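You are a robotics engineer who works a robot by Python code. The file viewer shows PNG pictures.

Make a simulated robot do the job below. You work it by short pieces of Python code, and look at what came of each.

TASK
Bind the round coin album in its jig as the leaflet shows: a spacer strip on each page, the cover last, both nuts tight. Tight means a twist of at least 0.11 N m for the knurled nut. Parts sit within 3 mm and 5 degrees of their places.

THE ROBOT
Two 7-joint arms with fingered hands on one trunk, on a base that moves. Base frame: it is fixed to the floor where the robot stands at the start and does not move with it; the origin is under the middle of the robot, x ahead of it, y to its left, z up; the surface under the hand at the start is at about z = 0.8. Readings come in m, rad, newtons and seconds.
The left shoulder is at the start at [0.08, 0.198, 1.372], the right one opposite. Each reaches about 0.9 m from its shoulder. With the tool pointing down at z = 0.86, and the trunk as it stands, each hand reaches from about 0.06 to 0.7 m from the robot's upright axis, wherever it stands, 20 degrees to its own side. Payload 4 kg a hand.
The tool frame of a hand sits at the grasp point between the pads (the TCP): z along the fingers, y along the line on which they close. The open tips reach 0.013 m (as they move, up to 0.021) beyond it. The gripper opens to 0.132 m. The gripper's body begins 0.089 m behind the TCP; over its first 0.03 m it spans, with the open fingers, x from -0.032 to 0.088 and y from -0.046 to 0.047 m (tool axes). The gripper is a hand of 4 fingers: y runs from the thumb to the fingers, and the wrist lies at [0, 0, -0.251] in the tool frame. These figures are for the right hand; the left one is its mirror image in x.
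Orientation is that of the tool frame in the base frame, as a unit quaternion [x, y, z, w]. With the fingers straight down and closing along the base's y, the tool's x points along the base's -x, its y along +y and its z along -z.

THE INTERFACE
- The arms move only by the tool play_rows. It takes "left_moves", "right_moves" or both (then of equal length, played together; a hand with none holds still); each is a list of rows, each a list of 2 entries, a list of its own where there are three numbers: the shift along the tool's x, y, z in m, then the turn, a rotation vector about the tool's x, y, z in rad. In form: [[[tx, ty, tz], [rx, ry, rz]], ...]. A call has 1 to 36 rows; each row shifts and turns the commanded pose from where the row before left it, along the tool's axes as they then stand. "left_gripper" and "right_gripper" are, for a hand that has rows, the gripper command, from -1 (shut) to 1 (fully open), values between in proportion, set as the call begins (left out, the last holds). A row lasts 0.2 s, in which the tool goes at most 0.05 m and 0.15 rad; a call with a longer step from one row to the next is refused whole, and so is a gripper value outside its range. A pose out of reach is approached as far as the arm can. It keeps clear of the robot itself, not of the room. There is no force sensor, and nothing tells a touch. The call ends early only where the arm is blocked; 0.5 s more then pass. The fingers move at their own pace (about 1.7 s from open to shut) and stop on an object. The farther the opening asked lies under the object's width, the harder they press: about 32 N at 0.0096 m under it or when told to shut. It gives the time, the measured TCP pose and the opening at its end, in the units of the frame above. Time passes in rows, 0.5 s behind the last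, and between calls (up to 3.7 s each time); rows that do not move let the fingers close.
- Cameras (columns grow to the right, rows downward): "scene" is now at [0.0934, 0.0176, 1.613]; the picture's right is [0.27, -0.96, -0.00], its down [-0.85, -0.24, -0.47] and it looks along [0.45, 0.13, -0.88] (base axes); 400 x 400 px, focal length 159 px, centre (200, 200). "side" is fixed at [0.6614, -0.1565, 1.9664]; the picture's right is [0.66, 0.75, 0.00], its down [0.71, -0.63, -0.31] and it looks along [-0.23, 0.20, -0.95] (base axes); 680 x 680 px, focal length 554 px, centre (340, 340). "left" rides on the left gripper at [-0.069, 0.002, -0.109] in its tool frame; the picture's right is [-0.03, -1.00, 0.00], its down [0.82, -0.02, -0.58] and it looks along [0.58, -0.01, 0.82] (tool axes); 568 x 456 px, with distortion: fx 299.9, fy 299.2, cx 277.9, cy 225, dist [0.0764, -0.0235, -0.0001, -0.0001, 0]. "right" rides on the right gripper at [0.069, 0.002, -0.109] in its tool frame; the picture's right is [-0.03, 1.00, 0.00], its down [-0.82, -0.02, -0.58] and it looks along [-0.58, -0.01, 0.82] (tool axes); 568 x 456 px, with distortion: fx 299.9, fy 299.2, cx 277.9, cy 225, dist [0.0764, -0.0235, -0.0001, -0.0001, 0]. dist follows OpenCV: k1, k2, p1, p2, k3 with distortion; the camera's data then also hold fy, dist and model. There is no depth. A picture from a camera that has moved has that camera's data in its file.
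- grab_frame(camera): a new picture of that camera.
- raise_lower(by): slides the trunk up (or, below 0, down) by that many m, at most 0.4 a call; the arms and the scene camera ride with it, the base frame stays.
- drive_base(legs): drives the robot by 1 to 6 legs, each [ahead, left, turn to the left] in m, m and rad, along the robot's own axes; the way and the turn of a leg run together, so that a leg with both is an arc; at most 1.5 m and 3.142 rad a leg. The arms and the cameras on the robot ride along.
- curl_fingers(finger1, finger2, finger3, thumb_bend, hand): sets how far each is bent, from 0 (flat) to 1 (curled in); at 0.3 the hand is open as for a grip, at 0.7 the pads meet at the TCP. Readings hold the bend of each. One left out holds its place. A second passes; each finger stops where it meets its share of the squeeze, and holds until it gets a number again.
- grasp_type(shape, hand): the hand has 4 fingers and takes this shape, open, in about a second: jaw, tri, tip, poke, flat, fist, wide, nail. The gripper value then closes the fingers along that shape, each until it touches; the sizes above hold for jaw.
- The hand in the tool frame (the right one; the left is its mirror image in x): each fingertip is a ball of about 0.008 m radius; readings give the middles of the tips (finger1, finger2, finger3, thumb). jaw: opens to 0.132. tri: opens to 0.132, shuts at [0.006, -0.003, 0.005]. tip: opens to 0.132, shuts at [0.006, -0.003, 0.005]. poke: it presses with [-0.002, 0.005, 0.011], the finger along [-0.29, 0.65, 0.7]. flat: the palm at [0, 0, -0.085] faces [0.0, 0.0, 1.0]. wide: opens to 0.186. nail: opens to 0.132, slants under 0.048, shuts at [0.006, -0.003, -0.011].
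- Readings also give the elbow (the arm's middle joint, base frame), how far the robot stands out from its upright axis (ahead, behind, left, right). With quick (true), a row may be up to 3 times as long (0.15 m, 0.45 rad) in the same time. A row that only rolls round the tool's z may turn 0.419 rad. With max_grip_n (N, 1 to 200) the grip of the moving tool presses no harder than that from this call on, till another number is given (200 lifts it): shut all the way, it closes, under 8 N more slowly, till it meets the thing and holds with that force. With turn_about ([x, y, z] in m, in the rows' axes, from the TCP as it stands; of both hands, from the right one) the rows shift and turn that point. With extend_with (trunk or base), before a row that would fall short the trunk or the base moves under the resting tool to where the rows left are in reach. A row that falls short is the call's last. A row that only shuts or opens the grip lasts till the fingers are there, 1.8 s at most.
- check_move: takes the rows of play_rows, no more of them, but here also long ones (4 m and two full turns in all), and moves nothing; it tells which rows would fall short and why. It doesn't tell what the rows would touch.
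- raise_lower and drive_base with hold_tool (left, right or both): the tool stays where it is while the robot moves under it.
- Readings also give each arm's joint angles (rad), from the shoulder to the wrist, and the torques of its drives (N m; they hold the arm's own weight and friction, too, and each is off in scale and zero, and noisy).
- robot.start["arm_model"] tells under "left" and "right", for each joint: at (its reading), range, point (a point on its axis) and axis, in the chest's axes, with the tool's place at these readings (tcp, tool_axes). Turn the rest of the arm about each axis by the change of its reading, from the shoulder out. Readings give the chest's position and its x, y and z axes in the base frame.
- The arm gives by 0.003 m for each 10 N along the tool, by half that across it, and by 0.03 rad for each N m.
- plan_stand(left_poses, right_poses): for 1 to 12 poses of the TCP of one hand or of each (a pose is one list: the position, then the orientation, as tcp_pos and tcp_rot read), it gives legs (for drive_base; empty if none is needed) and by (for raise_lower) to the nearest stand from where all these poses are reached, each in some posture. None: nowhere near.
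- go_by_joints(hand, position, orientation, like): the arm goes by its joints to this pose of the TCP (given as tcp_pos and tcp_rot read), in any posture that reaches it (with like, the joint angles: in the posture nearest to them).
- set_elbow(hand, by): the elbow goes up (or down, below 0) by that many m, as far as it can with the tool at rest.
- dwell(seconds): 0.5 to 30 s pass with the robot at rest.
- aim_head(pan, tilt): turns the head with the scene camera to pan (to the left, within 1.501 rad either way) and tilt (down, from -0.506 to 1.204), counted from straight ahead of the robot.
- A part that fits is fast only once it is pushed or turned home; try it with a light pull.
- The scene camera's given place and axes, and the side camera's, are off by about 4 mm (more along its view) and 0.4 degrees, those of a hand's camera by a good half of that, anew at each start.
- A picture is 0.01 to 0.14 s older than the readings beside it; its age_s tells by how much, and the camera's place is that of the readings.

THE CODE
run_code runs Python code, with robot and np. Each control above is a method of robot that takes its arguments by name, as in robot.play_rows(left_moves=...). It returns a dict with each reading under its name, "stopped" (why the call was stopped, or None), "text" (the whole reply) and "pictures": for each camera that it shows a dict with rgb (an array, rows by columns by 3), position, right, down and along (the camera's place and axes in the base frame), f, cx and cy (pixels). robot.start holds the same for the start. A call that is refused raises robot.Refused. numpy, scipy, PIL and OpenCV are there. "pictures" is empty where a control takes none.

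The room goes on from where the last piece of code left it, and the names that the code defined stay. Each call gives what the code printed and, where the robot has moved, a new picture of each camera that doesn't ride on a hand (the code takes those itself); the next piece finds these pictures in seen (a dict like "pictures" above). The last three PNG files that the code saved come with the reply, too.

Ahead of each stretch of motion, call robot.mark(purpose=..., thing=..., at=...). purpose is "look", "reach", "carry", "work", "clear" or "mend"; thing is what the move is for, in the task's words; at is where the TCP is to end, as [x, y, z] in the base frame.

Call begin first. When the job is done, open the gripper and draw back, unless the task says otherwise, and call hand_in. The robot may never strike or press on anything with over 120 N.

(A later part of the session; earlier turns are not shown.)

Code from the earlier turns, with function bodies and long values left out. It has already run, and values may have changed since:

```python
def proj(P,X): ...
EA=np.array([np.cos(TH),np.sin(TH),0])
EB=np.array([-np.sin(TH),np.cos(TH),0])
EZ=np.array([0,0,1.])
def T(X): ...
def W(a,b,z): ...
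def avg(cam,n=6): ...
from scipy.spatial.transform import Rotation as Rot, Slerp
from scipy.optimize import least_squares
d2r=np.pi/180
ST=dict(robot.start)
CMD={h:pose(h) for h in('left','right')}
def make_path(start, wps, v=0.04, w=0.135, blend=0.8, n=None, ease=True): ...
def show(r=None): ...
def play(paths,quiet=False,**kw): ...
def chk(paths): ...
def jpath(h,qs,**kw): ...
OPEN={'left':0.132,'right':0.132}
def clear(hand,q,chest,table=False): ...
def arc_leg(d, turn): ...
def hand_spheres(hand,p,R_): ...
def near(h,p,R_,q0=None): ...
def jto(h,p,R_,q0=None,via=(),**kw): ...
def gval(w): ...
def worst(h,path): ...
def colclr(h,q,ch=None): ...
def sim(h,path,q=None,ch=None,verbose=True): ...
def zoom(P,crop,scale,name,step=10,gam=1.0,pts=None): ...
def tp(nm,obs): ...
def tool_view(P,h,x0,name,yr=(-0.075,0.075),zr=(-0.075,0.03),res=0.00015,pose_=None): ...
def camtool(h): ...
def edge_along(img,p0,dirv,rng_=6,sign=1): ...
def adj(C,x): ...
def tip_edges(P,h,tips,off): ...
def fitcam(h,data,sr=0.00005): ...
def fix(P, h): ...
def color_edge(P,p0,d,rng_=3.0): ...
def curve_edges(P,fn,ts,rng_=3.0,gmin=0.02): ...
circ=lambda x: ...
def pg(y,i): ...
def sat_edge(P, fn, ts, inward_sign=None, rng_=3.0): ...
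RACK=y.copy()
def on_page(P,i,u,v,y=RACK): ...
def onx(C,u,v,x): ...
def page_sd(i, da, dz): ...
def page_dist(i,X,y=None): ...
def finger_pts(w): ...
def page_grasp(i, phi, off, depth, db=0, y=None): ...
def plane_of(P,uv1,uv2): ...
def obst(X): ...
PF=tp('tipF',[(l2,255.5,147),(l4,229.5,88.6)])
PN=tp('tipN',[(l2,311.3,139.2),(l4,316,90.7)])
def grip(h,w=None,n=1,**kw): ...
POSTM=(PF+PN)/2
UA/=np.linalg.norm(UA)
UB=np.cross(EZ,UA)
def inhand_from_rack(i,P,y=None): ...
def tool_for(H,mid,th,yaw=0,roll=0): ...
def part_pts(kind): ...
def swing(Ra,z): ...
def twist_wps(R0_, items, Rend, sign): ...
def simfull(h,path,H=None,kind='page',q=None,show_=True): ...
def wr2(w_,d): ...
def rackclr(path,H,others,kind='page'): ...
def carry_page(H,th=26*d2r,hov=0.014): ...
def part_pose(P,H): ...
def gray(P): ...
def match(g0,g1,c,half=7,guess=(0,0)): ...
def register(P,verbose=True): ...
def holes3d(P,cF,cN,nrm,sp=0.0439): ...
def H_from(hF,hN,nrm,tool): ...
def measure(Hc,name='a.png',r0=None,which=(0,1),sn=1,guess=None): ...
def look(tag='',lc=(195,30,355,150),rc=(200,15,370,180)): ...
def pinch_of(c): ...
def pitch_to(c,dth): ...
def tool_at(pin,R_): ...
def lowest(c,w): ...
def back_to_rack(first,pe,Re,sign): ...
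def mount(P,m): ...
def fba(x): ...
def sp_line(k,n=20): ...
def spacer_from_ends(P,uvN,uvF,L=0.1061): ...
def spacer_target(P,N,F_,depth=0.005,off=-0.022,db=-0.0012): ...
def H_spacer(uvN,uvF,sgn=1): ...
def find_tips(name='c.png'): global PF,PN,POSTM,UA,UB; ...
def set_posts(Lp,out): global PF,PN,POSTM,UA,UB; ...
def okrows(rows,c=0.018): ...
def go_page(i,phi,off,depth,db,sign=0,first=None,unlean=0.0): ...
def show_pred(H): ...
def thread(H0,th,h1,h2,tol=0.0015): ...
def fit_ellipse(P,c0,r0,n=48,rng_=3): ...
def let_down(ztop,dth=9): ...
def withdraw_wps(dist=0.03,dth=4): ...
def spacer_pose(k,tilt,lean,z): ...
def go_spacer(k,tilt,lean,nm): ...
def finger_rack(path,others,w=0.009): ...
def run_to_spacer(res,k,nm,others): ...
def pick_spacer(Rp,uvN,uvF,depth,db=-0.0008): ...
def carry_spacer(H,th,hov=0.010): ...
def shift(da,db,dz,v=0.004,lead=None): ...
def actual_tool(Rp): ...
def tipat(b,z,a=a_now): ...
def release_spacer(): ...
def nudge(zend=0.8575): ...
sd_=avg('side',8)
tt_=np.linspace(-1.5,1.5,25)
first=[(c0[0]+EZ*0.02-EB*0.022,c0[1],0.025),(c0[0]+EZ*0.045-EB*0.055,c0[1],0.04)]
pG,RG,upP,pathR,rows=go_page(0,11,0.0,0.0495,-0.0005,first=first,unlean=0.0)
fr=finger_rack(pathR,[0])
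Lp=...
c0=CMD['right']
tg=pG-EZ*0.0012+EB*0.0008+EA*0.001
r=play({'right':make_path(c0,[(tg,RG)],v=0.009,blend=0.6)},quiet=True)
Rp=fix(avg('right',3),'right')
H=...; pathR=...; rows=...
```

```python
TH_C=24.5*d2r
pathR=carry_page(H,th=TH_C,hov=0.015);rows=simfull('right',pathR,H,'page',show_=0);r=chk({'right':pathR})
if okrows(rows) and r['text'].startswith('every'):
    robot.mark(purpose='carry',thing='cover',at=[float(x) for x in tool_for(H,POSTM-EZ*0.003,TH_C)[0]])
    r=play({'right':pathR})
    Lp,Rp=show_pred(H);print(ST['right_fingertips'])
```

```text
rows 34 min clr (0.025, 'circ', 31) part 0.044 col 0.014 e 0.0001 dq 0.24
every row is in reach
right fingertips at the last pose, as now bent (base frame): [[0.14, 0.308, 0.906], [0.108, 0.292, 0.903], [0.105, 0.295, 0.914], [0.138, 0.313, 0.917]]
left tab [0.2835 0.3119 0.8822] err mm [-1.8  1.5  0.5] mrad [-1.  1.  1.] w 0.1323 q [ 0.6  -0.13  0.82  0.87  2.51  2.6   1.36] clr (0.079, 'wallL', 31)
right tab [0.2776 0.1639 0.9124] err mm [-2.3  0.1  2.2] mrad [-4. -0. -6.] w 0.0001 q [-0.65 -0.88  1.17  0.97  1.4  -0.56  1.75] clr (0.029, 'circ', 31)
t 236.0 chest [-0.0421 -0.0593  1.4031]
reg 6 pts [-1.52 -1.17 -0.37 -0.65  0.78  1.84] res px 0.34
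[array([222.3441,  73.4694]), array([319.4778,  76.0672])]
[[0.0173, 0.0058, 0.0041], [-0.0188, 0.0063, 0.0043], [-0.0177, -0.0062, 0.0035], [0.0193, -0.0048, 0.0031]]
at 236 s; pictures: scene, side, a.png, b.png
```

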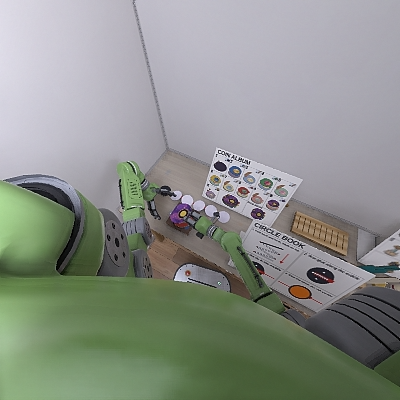

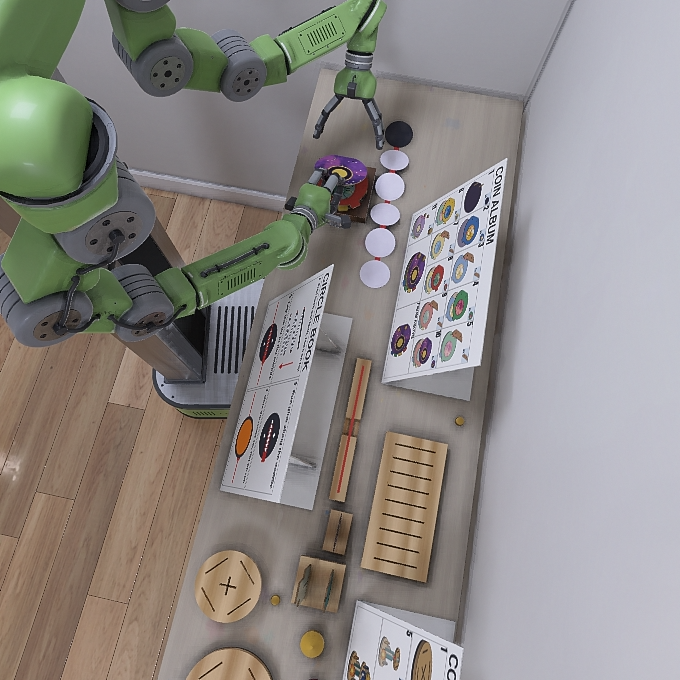

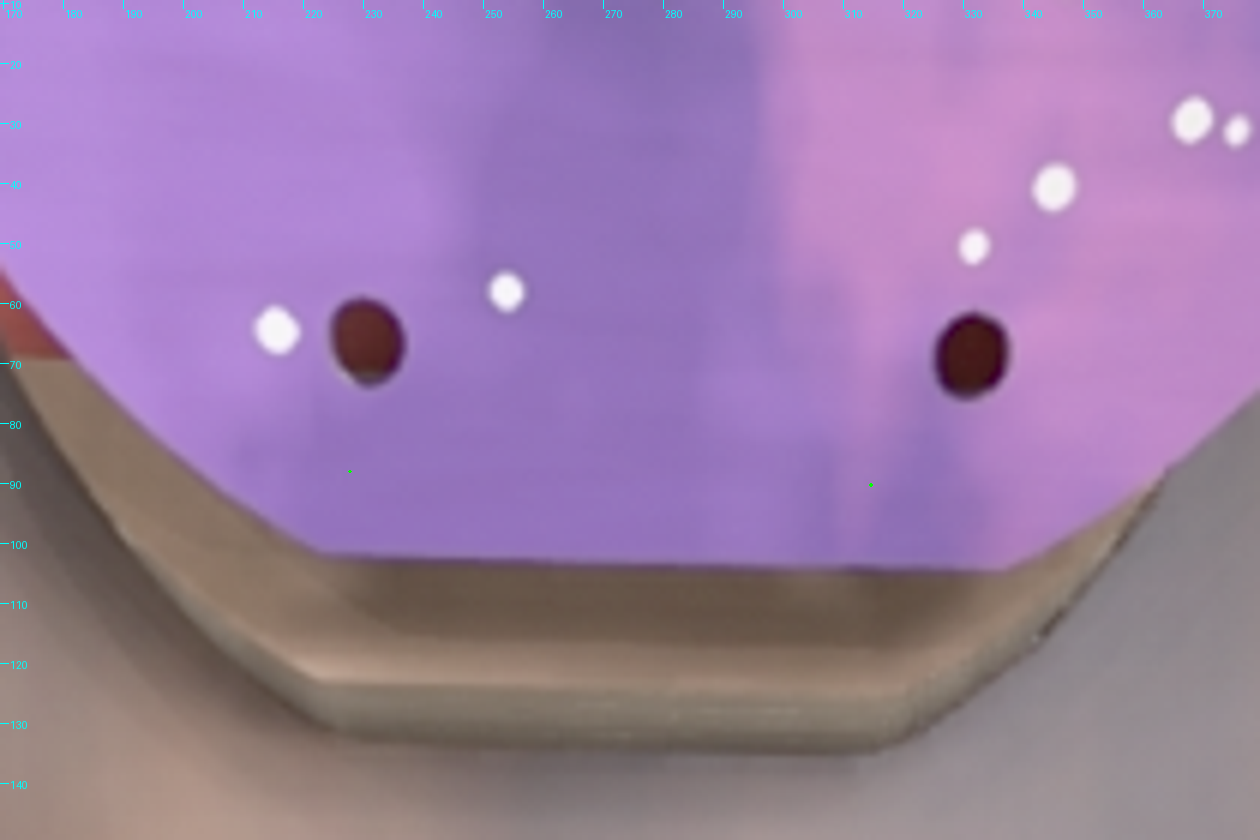

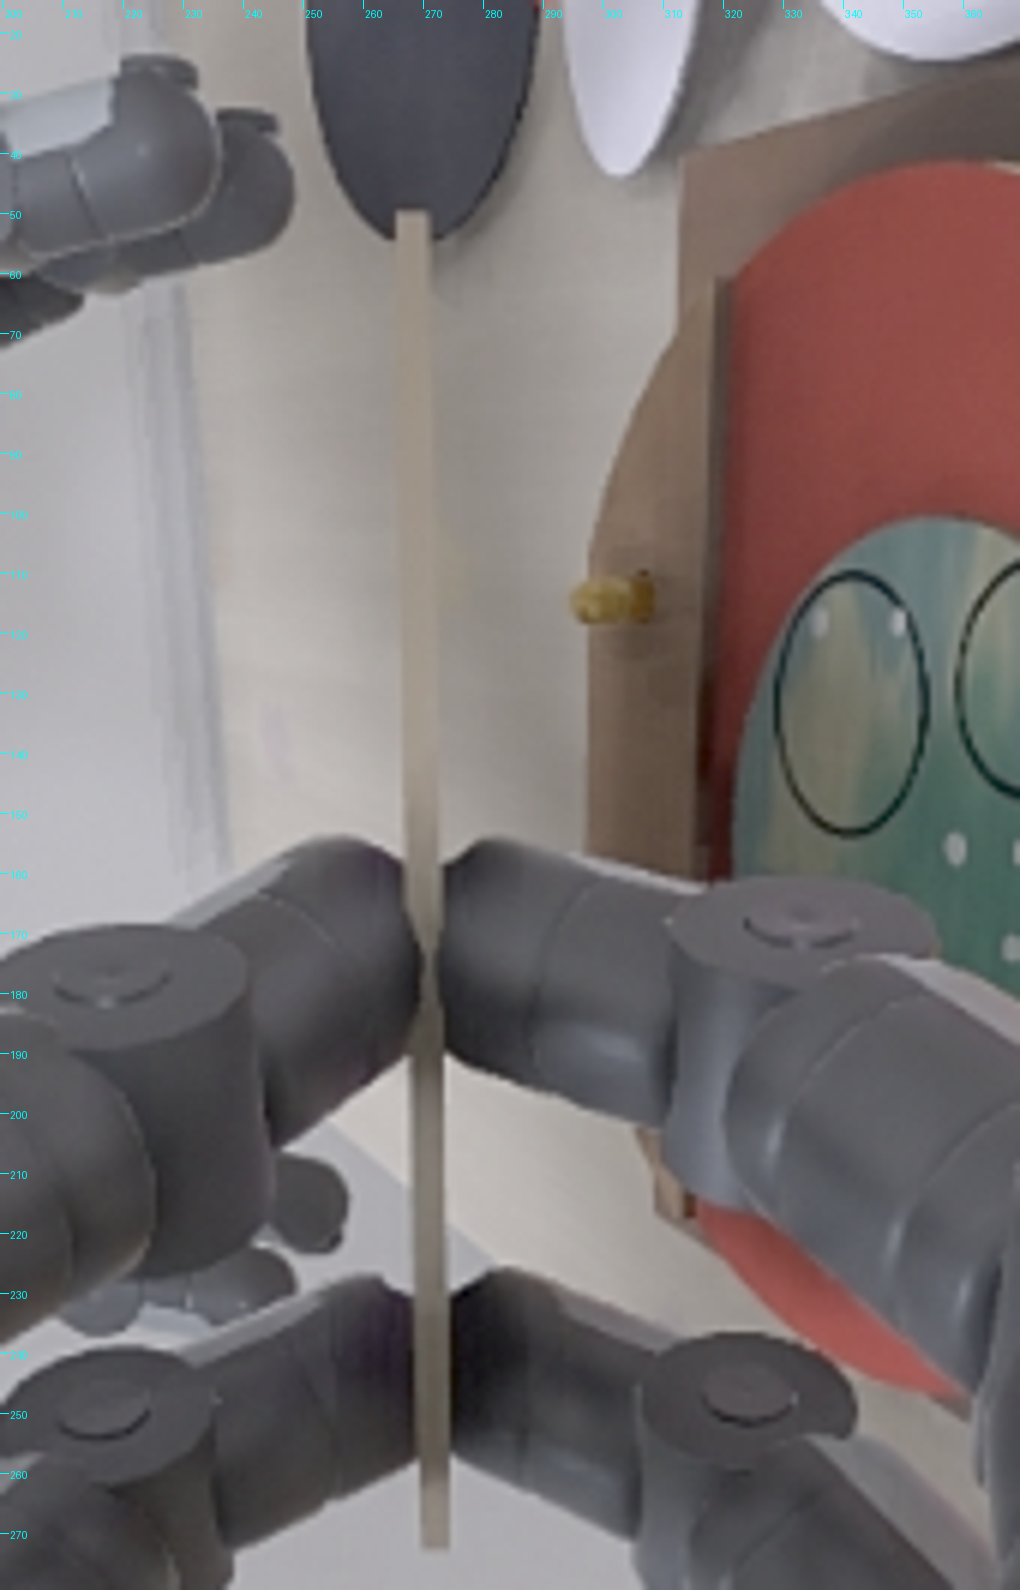

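```python
Hc,Lp,Rp,hh=measure(H,guess=[(230.7,66.5),(331.5,68.7)])
d=((hh[0]-PF)+(hh[1]-PN))/2;d=np.array([d@UA,d@UB,d[2]]);print(d)
if abs(d[2]-0.018)<0.005 and np.abs(d[:2]).max()<0.006:
    r=shift(-0.9*d[0],0.9*(0.0009-d[1]),0.0045-d[2],v=0.006);print(r['stopped'])
    Hc,Lp,Rp,hh=measure(Hc)
    zoom(Rp,(200,15,370,280),5,'b.png',gam=0.6);show()
```

```text
reg 6 pts [-1.52 -1.26 -0.35 -0.21  0.63  1.11] res px 0.32
hole [230.85  66.42] [ 12.   15.  159.5] pred [230.7  66.5]
hole [331.48  68.88] [12.2 14.6 16.7] pred [331.5  68.7]
holes - tips mm [-4.48 -0.76 20.12] [-4.63 -0.82 19.96] off tool plane mm 2.67
[-0.0046 -0.0008  0.02  ]
None
reg 6 pts [-1.47 -1.3  -0.34 -0.02  0.78  0.8 ] res px 0.33
hole [225.5   85.42] [ 10.2  13.1 159.6] pred [226.9  85.7]
hole [314.95  88.26] [10.9 13.4 13.8] pred [317.   87.9]
holes - tips mm [0.46 0.35 3.86] [0.31 0.51 3.57] off tool plane mm 3.11
left tab [0.2835 0.3119 0.8821] err mm [-1.8  1.5  0.4] mrad [-1.  1.  1.] w 0.1323 q [ 0.6  -0.13  0.82  0.87  2.51  2.6   1.36] clr (0.079, 'wallL', 31)
right tab [0.2829 0.1646 0.8961] err mm [-1.  -0.8  1.4] mrad [-4. -0. -6.] w 0.0001 q [-0.64 -0.8   1.09  0.94  1.45 -0.56  1.69] clr (0.019, 'circ', 31)
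t 237.3 chest [-0.042  -0.0592  1.4031]
at 237 s; pictures: scene, side, a.png, b.png
```

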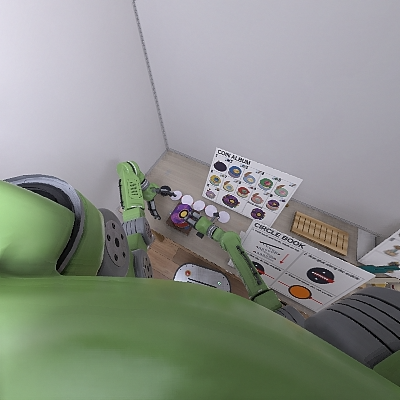

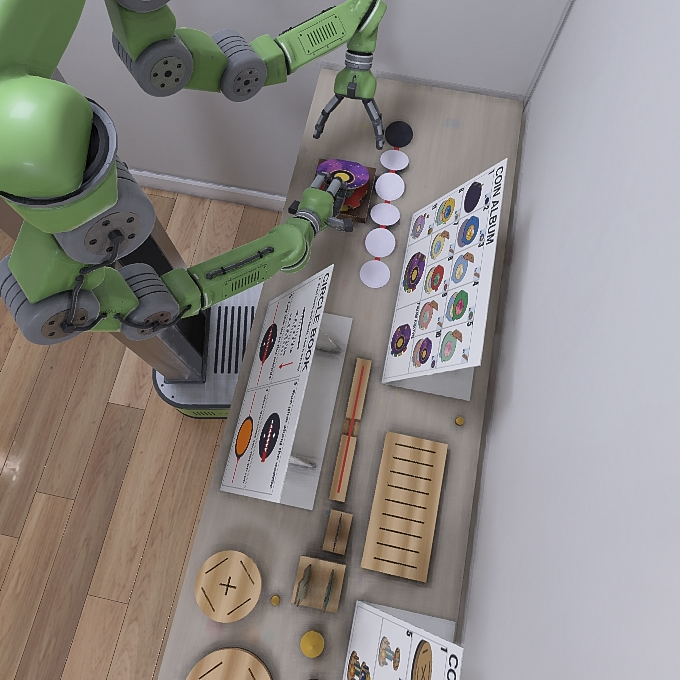

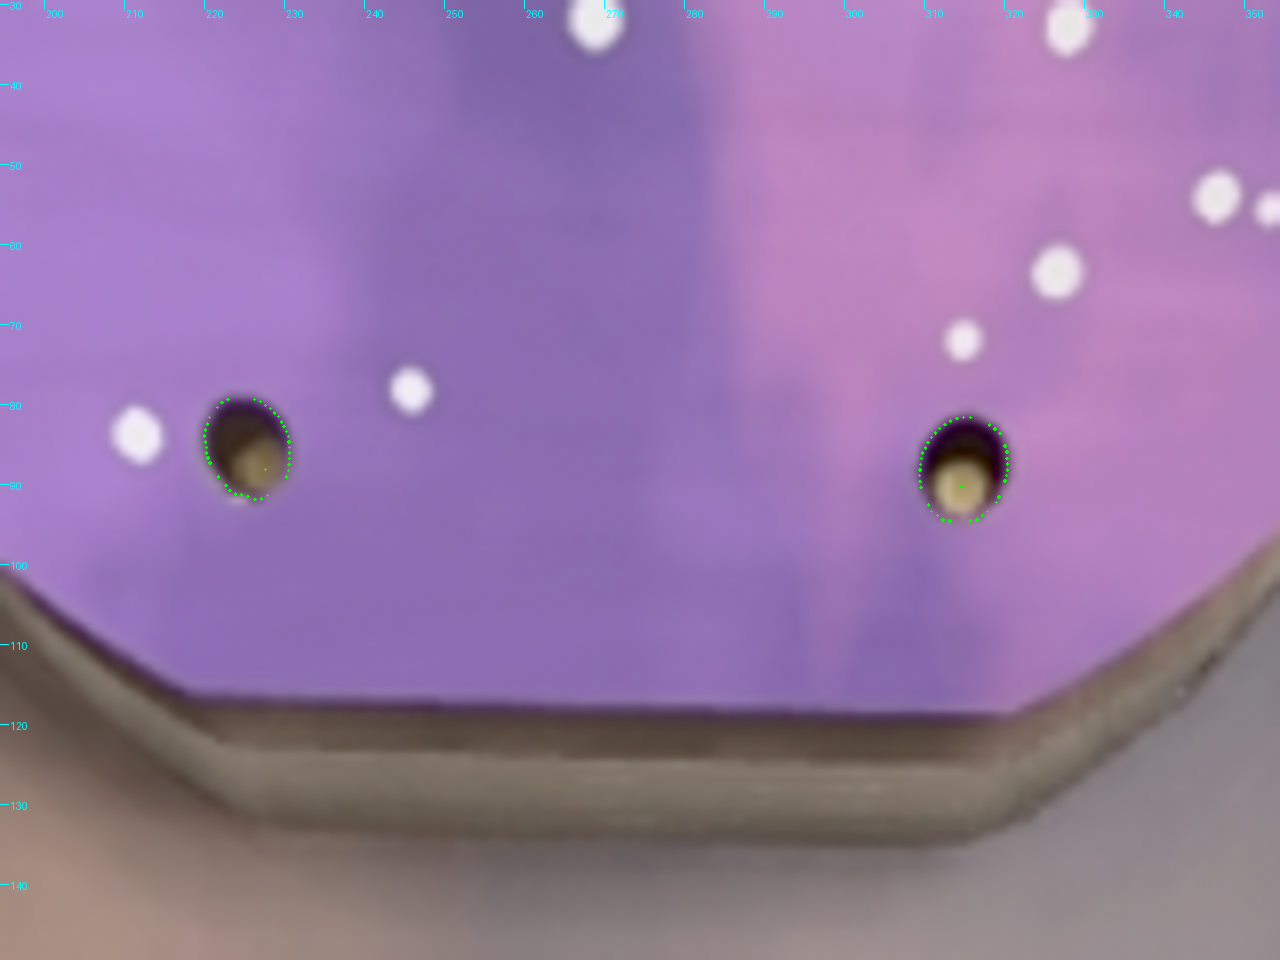

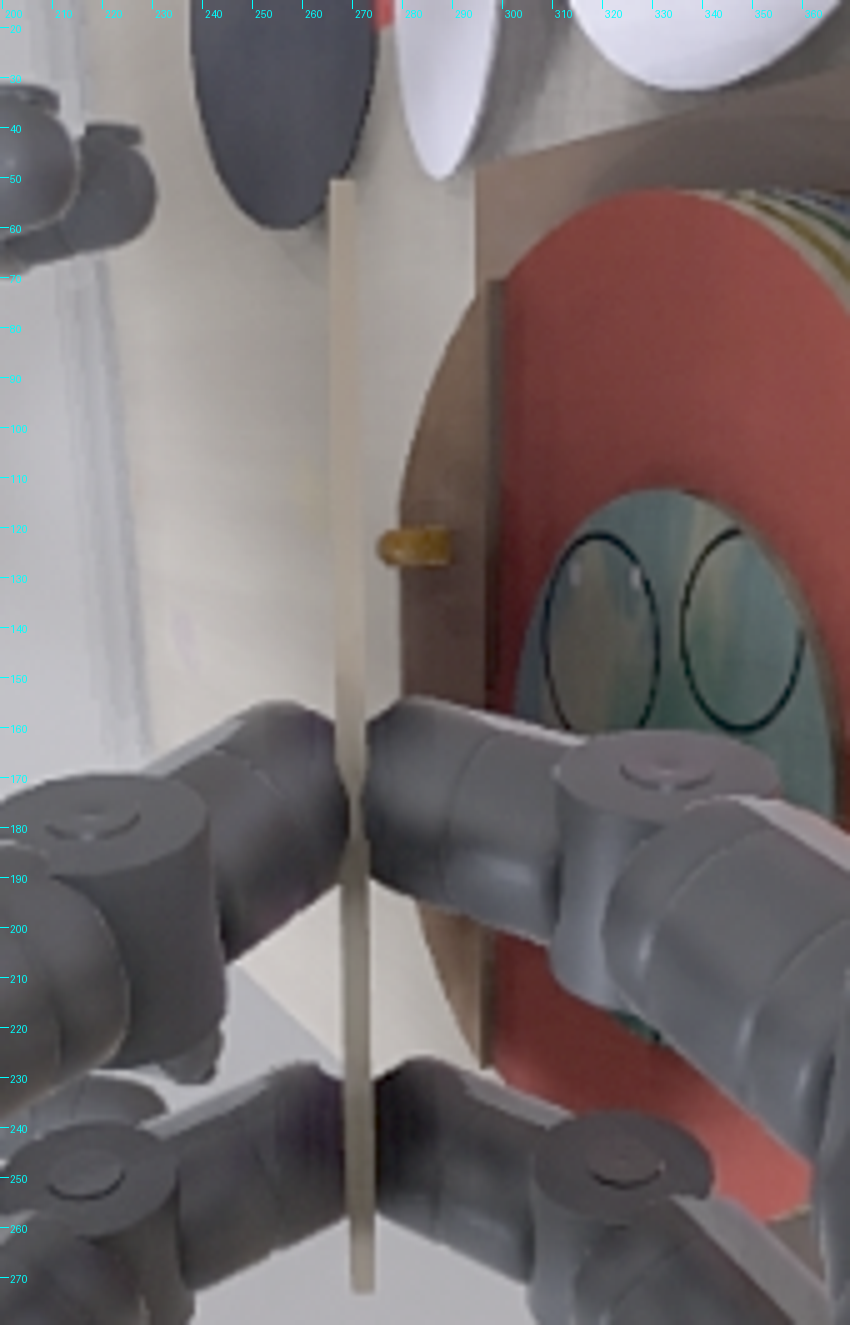

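```python
r=shift(-0.0003,0.0001,-0.0068,v=0.0035);print(r['stopped'])
Lp,Rp=look(rc=(200,15,370,280));print('tool-cmd',1000*T(Rp['toolp']-CMD['right'][0]),ST['right_fingertips']);show()
```

```text
None
reg 6 pts [-1.02 -1.15 -0.32 -0.67  3.24  1.35] res px 0.85
tool-cmd [-1.13    0.6431  1.7564] [[0.0173, 0.0058, 0.0041], [-0.0188, 0.0063, 0.0043], [-0.0177, -0.0062, 0.0035], [0.0183, -0.0048, 0.004]]
left tab [0.2835 0.3116 0.8822] err mm [-1.8  1.2  0.5] mrad [-1.  2.  0.] w 0.1323 q [ 0.6  -0.13  0.82  0.87  2.51  2.6   1.36] clr (0.079, 'wallL', 31)
right tab [0.2828 0.1648 0.8908] err mm [-0.8 -0.7  2.9] mrad [-2.  0. -7.] w 0.0001 q [-0.64 -0.78  1.06  0.94  1.47 -0.56  1.67] clr (0.018, 'circ', 31)
t 238.3 chest [-0.0422 -0.0596  1.4032]
at 238 s; pictures: scene, side, a.png, b.png
```

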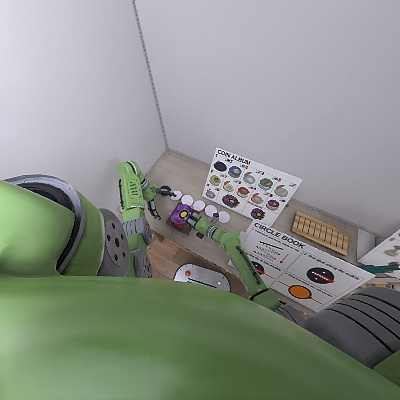

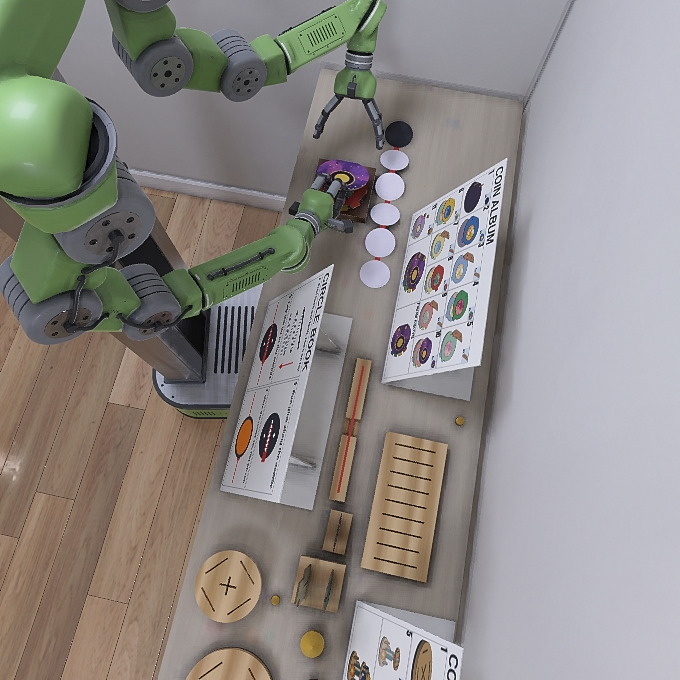

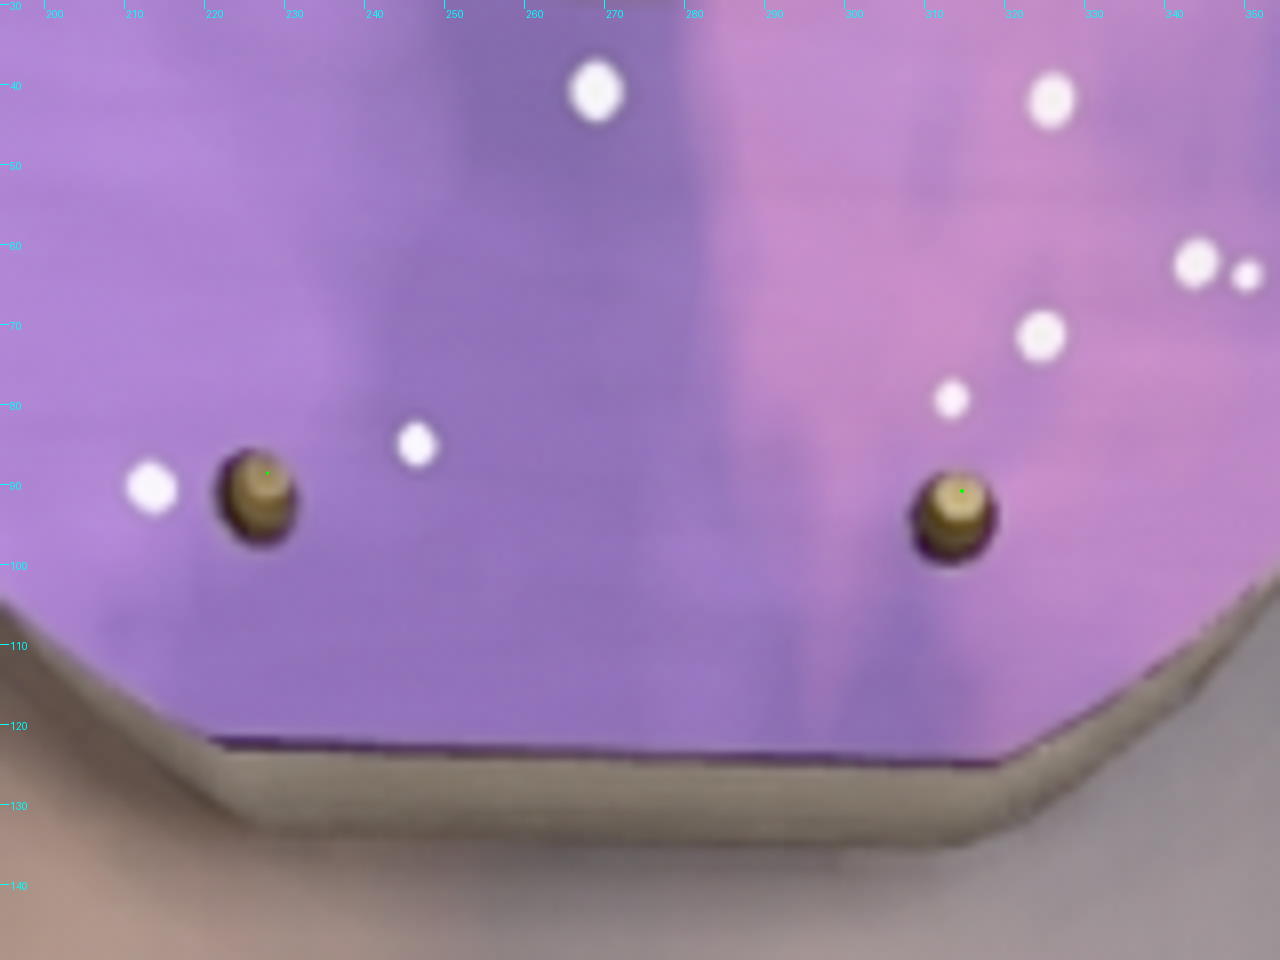

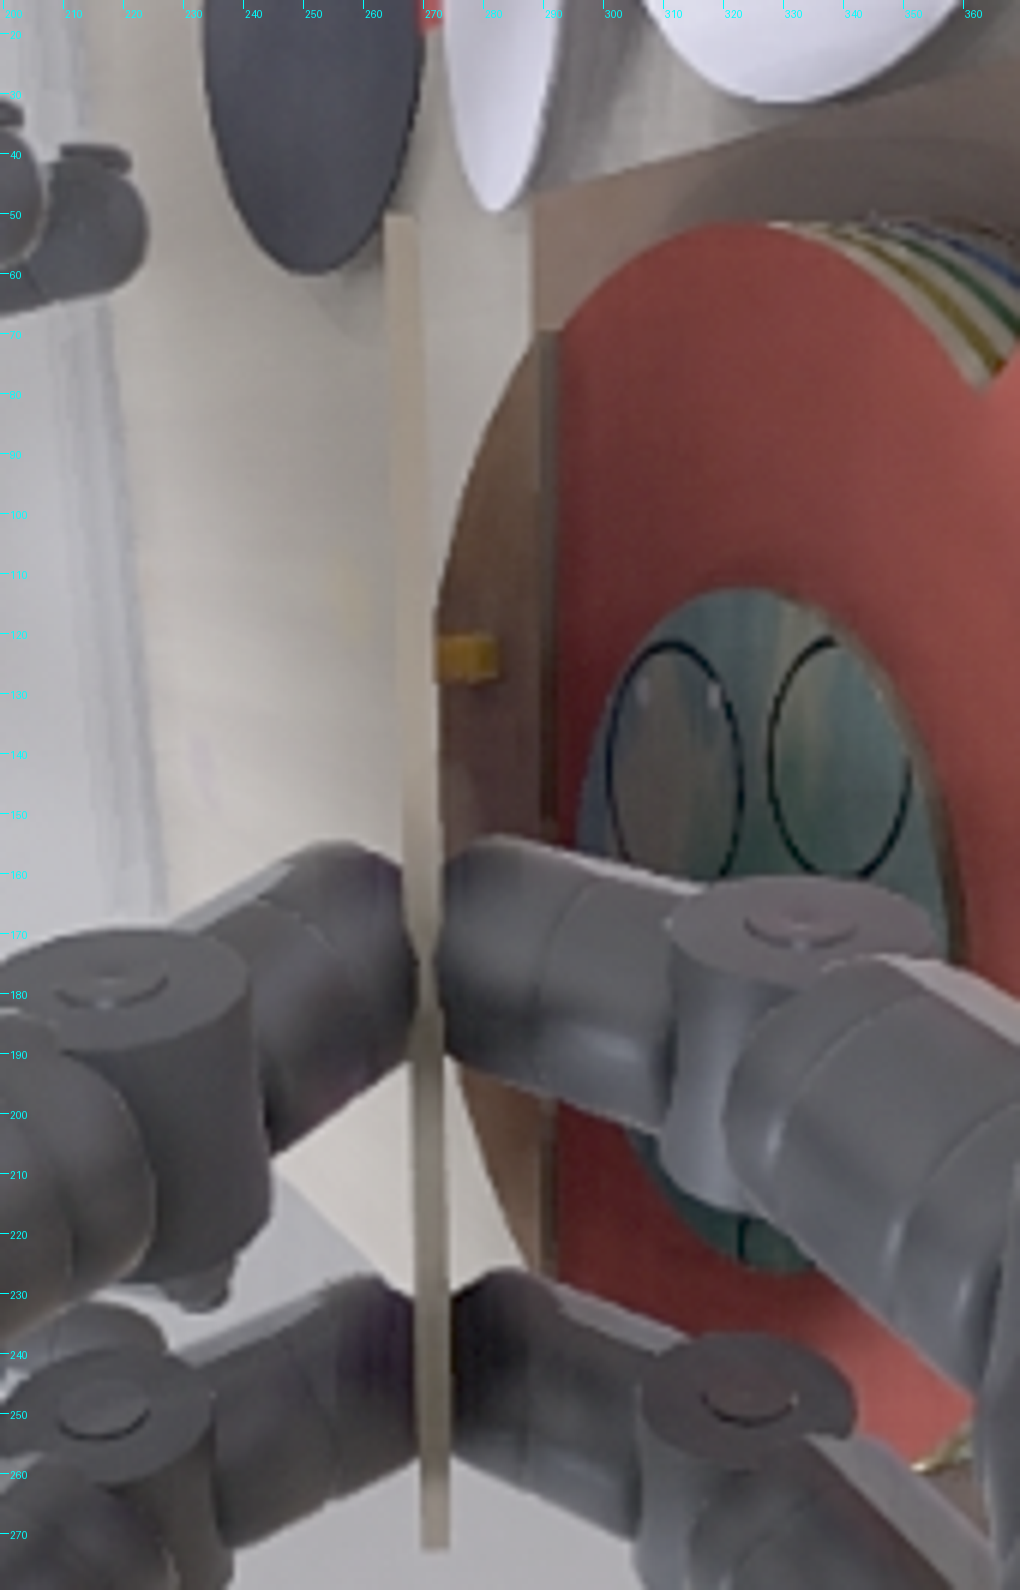

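```python
robot.mark(purpose='clear',thing='cover',at=[float(x) for x in CMD['right'][0]-EZ*0.018])
r=let_down(0.844,dth=11)
Lp,Rp=look(lc=(150,0,400,170),rc=(170,15,400,280))
```

```text
sink -0.014945259812367273
rows 11 min clr (0.014, 'circ', 31) part 9 col 0.06 e 0.0001 dq 0.07
left tab [0.2835 0.3119 0.8821] err mm [-1.8  1.5  0.4] mrad [-1. -0.  1.] w 0.1323 q [ 0.6  -0.13  0.82  0.87  2.51  2.6   1.36] clr (0.079, 'wallL', 31)
right tab [0.2827 0.1627 0.8758] err mm [-1.  -0.2  2.1] mrad [ 1.  1. -5.] w 0.0162 q [-0.69 -0.87  1.34  0.73  1.06 -0.53  2.  ] clr (0.04, 'circ', 31)
t 241.5 chest [-0.0421 -0.0592  1.4032]
reg 6 pts [-1.51 -1.14 -0.39 -0.75  0.92  1.5 ] res px 0.31
at 242 s; pictures: scene, side, a.png, b.png
```

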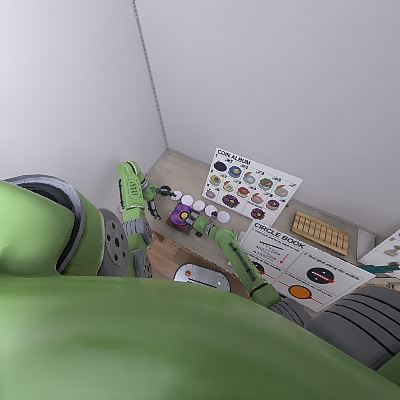

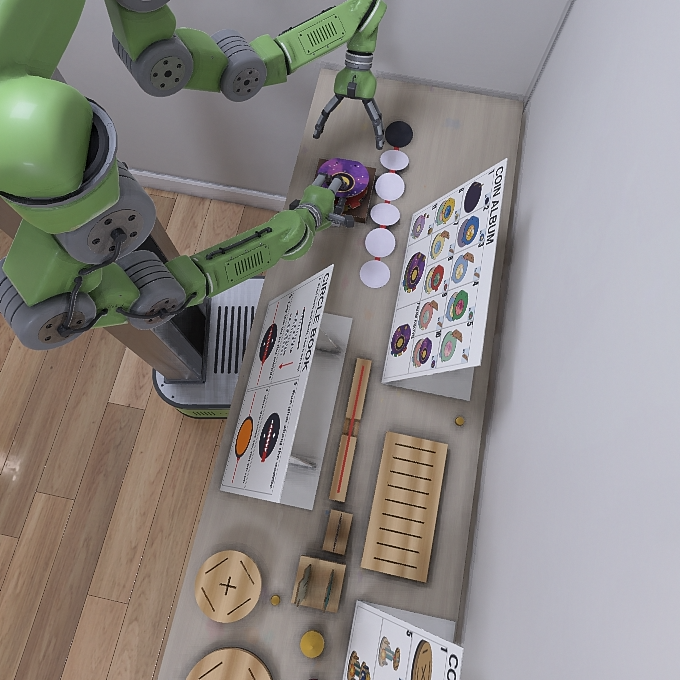

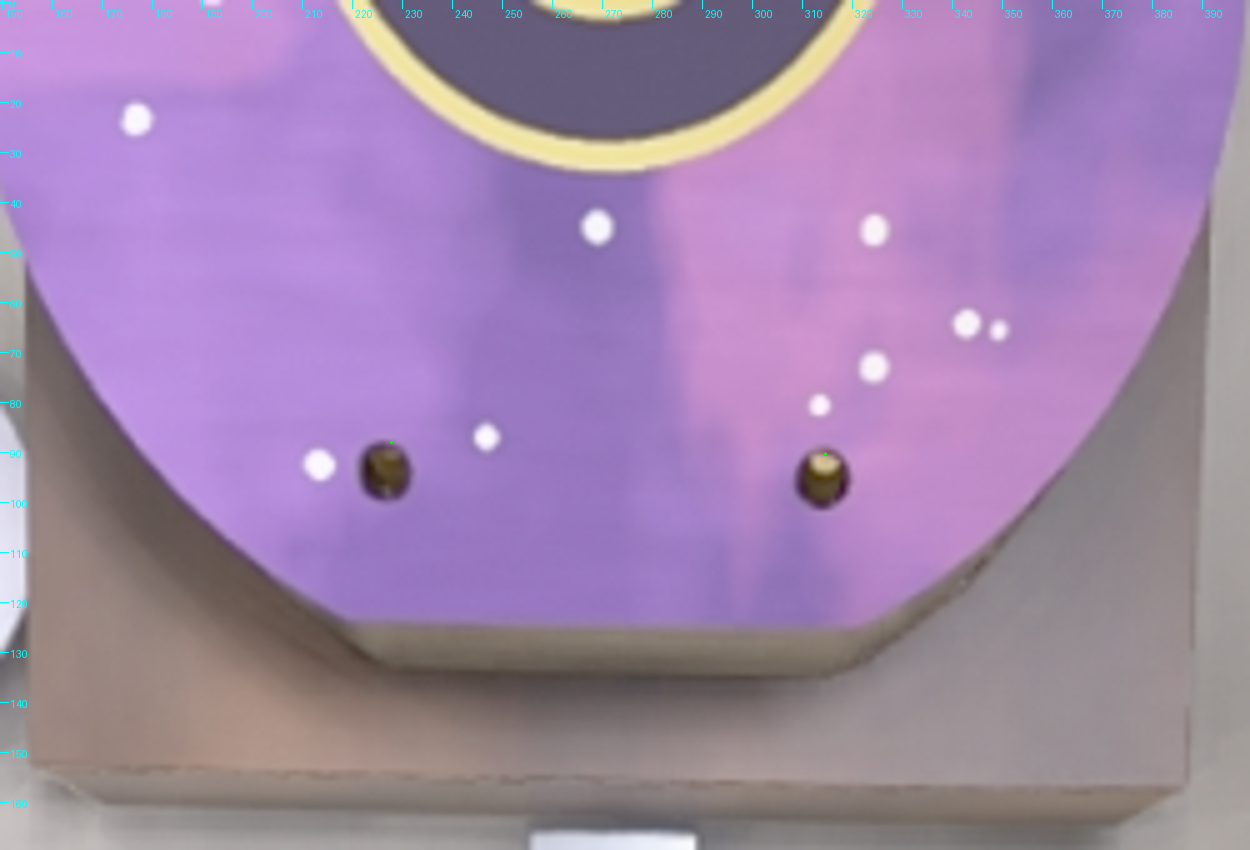

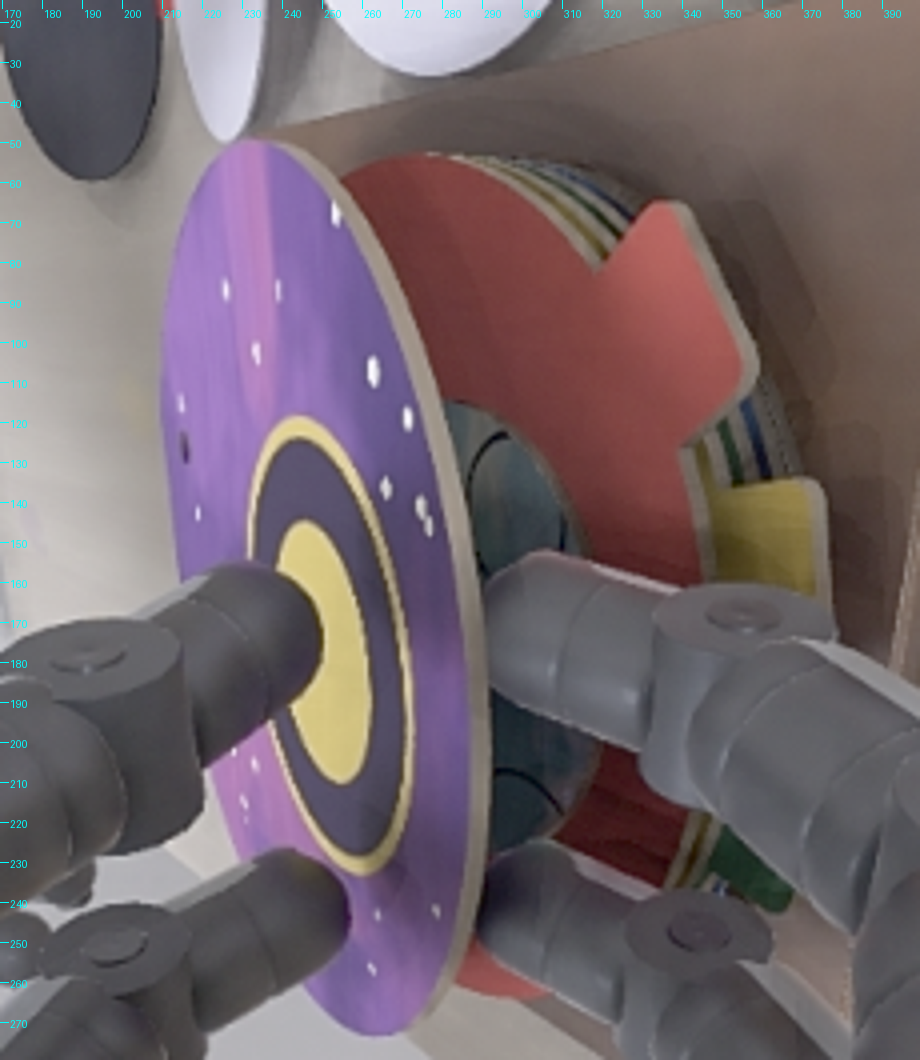

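```python
r=shift(0,-0.004,0.0,v=0.0015);print(r['stopped'])
Lp,Rp=look(lc=(150,0,400,170),rc=(170,15,400,280))
```

```text
None
reg 6 pts [-1.55 -1.14 -0.32 -0.65  0.71  1.7 ] res px 0.35
at 243 s; pictures: scene, side, a.png, b.png
```

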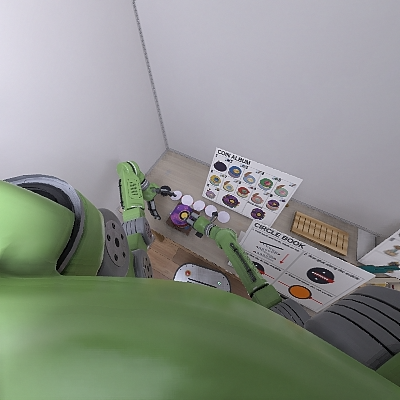

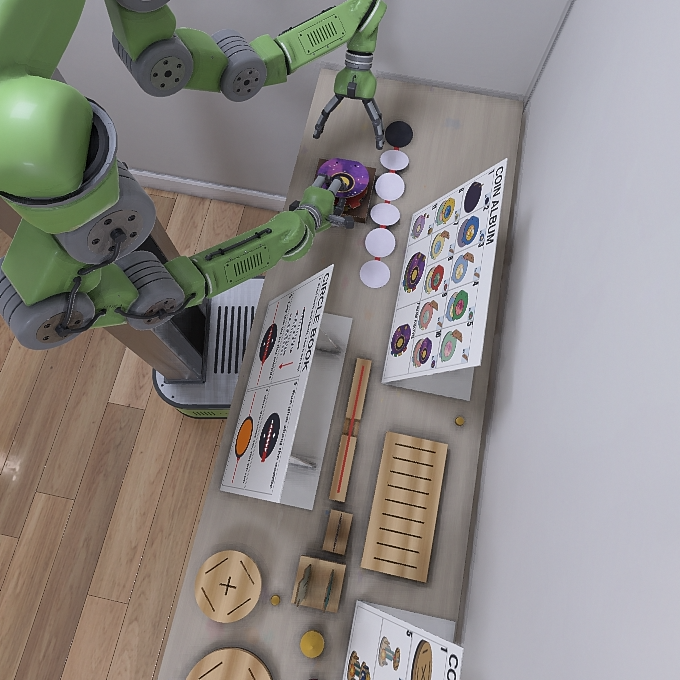

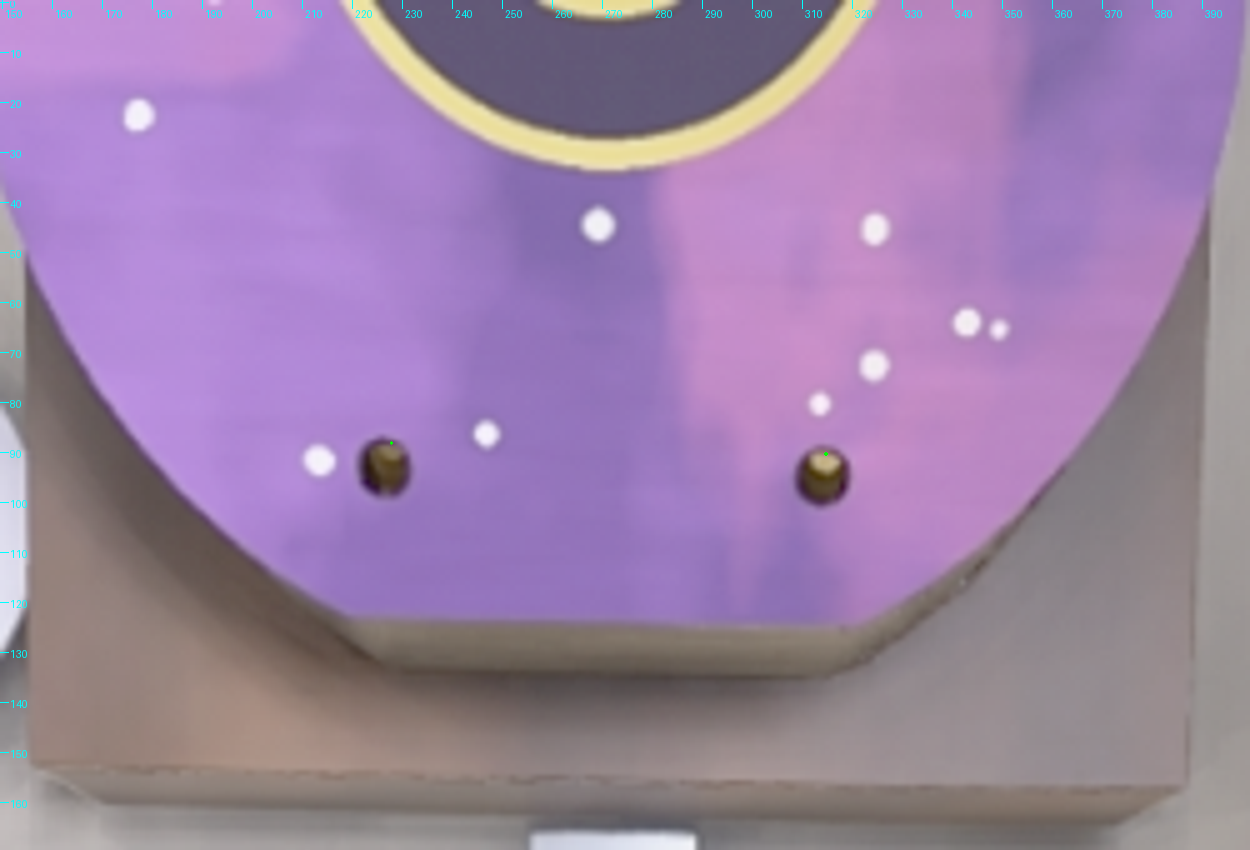

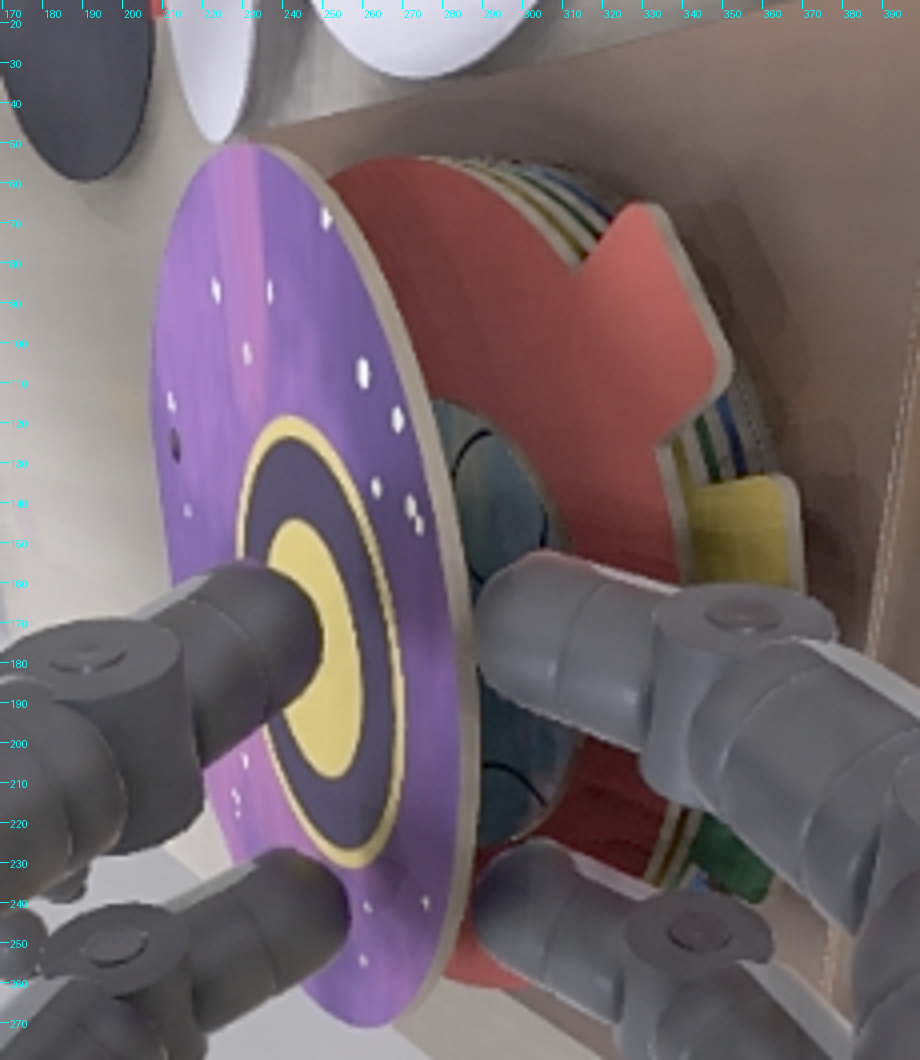

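```python
def cover_frame(x):
    Rw=Rot.from_rotvec(EZ*x[3]).as_matrix()@np.column_stack([UA,UB,EZ])@Rot.from_euler('x',-x[4]).as_matrix()@Rot.from_euler('y',x[5]).as_matrix()
    return POSTM+UA*x[0]+UB*x[1]+EZ*x[2],Rw
def fit_cover(Lp,Rp,hl,hr,outR,outL):
    def f(x):
        o,Rw=cover_frame(x);res=[]
        for s,uv in zip((1,-1),hl): res+=list((proj(Lp,o+Rw@[s*0.02195,0,0])-uv)/0.2)
        if hr is not None: res+=list((proj(Rp,o+Rw@[0.02195,0,0])-hr)/1.0)
        c=o-Rw[:,1]*0.040
        for P_,pts in((Rp,outR),(Lp,outL)):
            for uv in pts:
                cur=np.array([proj(P_,c+0.06*(Rw[:,0]*np.cos(t)+Rw[:,1]*np.sin(t))) for t in np.linspace(0,6.283,360)])
                k=np.argmin(np.linalg.norm(cur-uv,axis=1));a_,b_=cur[(k-1)%360],cur[(k+1)%360];t_=(b_-a_)/np.linalg.norm(b_-a_)
                res.append(np.cross(t_,np.array(uv)-cur[k])/0.8)
        return np.array(res)
    s=least_squares(f,[0,0.002,0.002,0,0.14,0],x_scale=[1e-3]*3+[1e-2]*3,diff_step=None);return s
s=fit_cover(Lp,Rp,[(226.7,93.0),(314.3,94.6)],(213.0,125.2),[(230.3,50.3),(207,109.5),(262,271.3),(283.3,174.5),(279.5,144.5),(285,214.5)],[(160,61),(390,48),(180,90),(370,83.5)])
print(np.round(s.x[:3]*1000,2),np.round(s.x[3:]/d2r,1),np.round(s.fun,1))
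o,Rw=cover_frame(s.x);c=o-Rw[:,1]*0.040
for t in ST['right_fingertips']:
    X=Rp['toolp']+Rp['toolR']@np.array(t);l=Rw.T@(X-c);print(t,'in cover frame mm',np.round(l*1000,1),'radius',round(1000*np.hypot(l[0],l[1]),1),'z',round(X[2],4))
zoom(Lp,(210,70,335,125),10,'a.png',gam=0.6,pts=[proj(Lp,PF),proj(Lp,PN)])
```

```text
[0.58 2.72 1.07] [0.4 7.7 1.8] [-1.5  2.3 -1.6 -1.7 -0.8  4.8  7.3 -0.6 -5.9  0.   0.7  0.6 -0.1  1.8 -1.2  1.3]
[0.0174, 0.0156, 0.0059] in cover frame mm [ 13.  -59.5 -10.1] radius 60.9 z 0.86
[-0.0185, 0.0145, 0.0051] in cover frame mm [-22.3 -53.4 -13.2] radius 57.9 z 0.8573
[-0.0182, -0.0148, 0.0047] in cover frame mm [-23.  -40.2  13. ] radius 46.3 z 0.8814
[0.0189, -0.0151, 0.0057] in cover frame mm [ 13.5 -45.7  17.4] radius 47.6 z 0.8854
at 243 s; pictures: a.png
```

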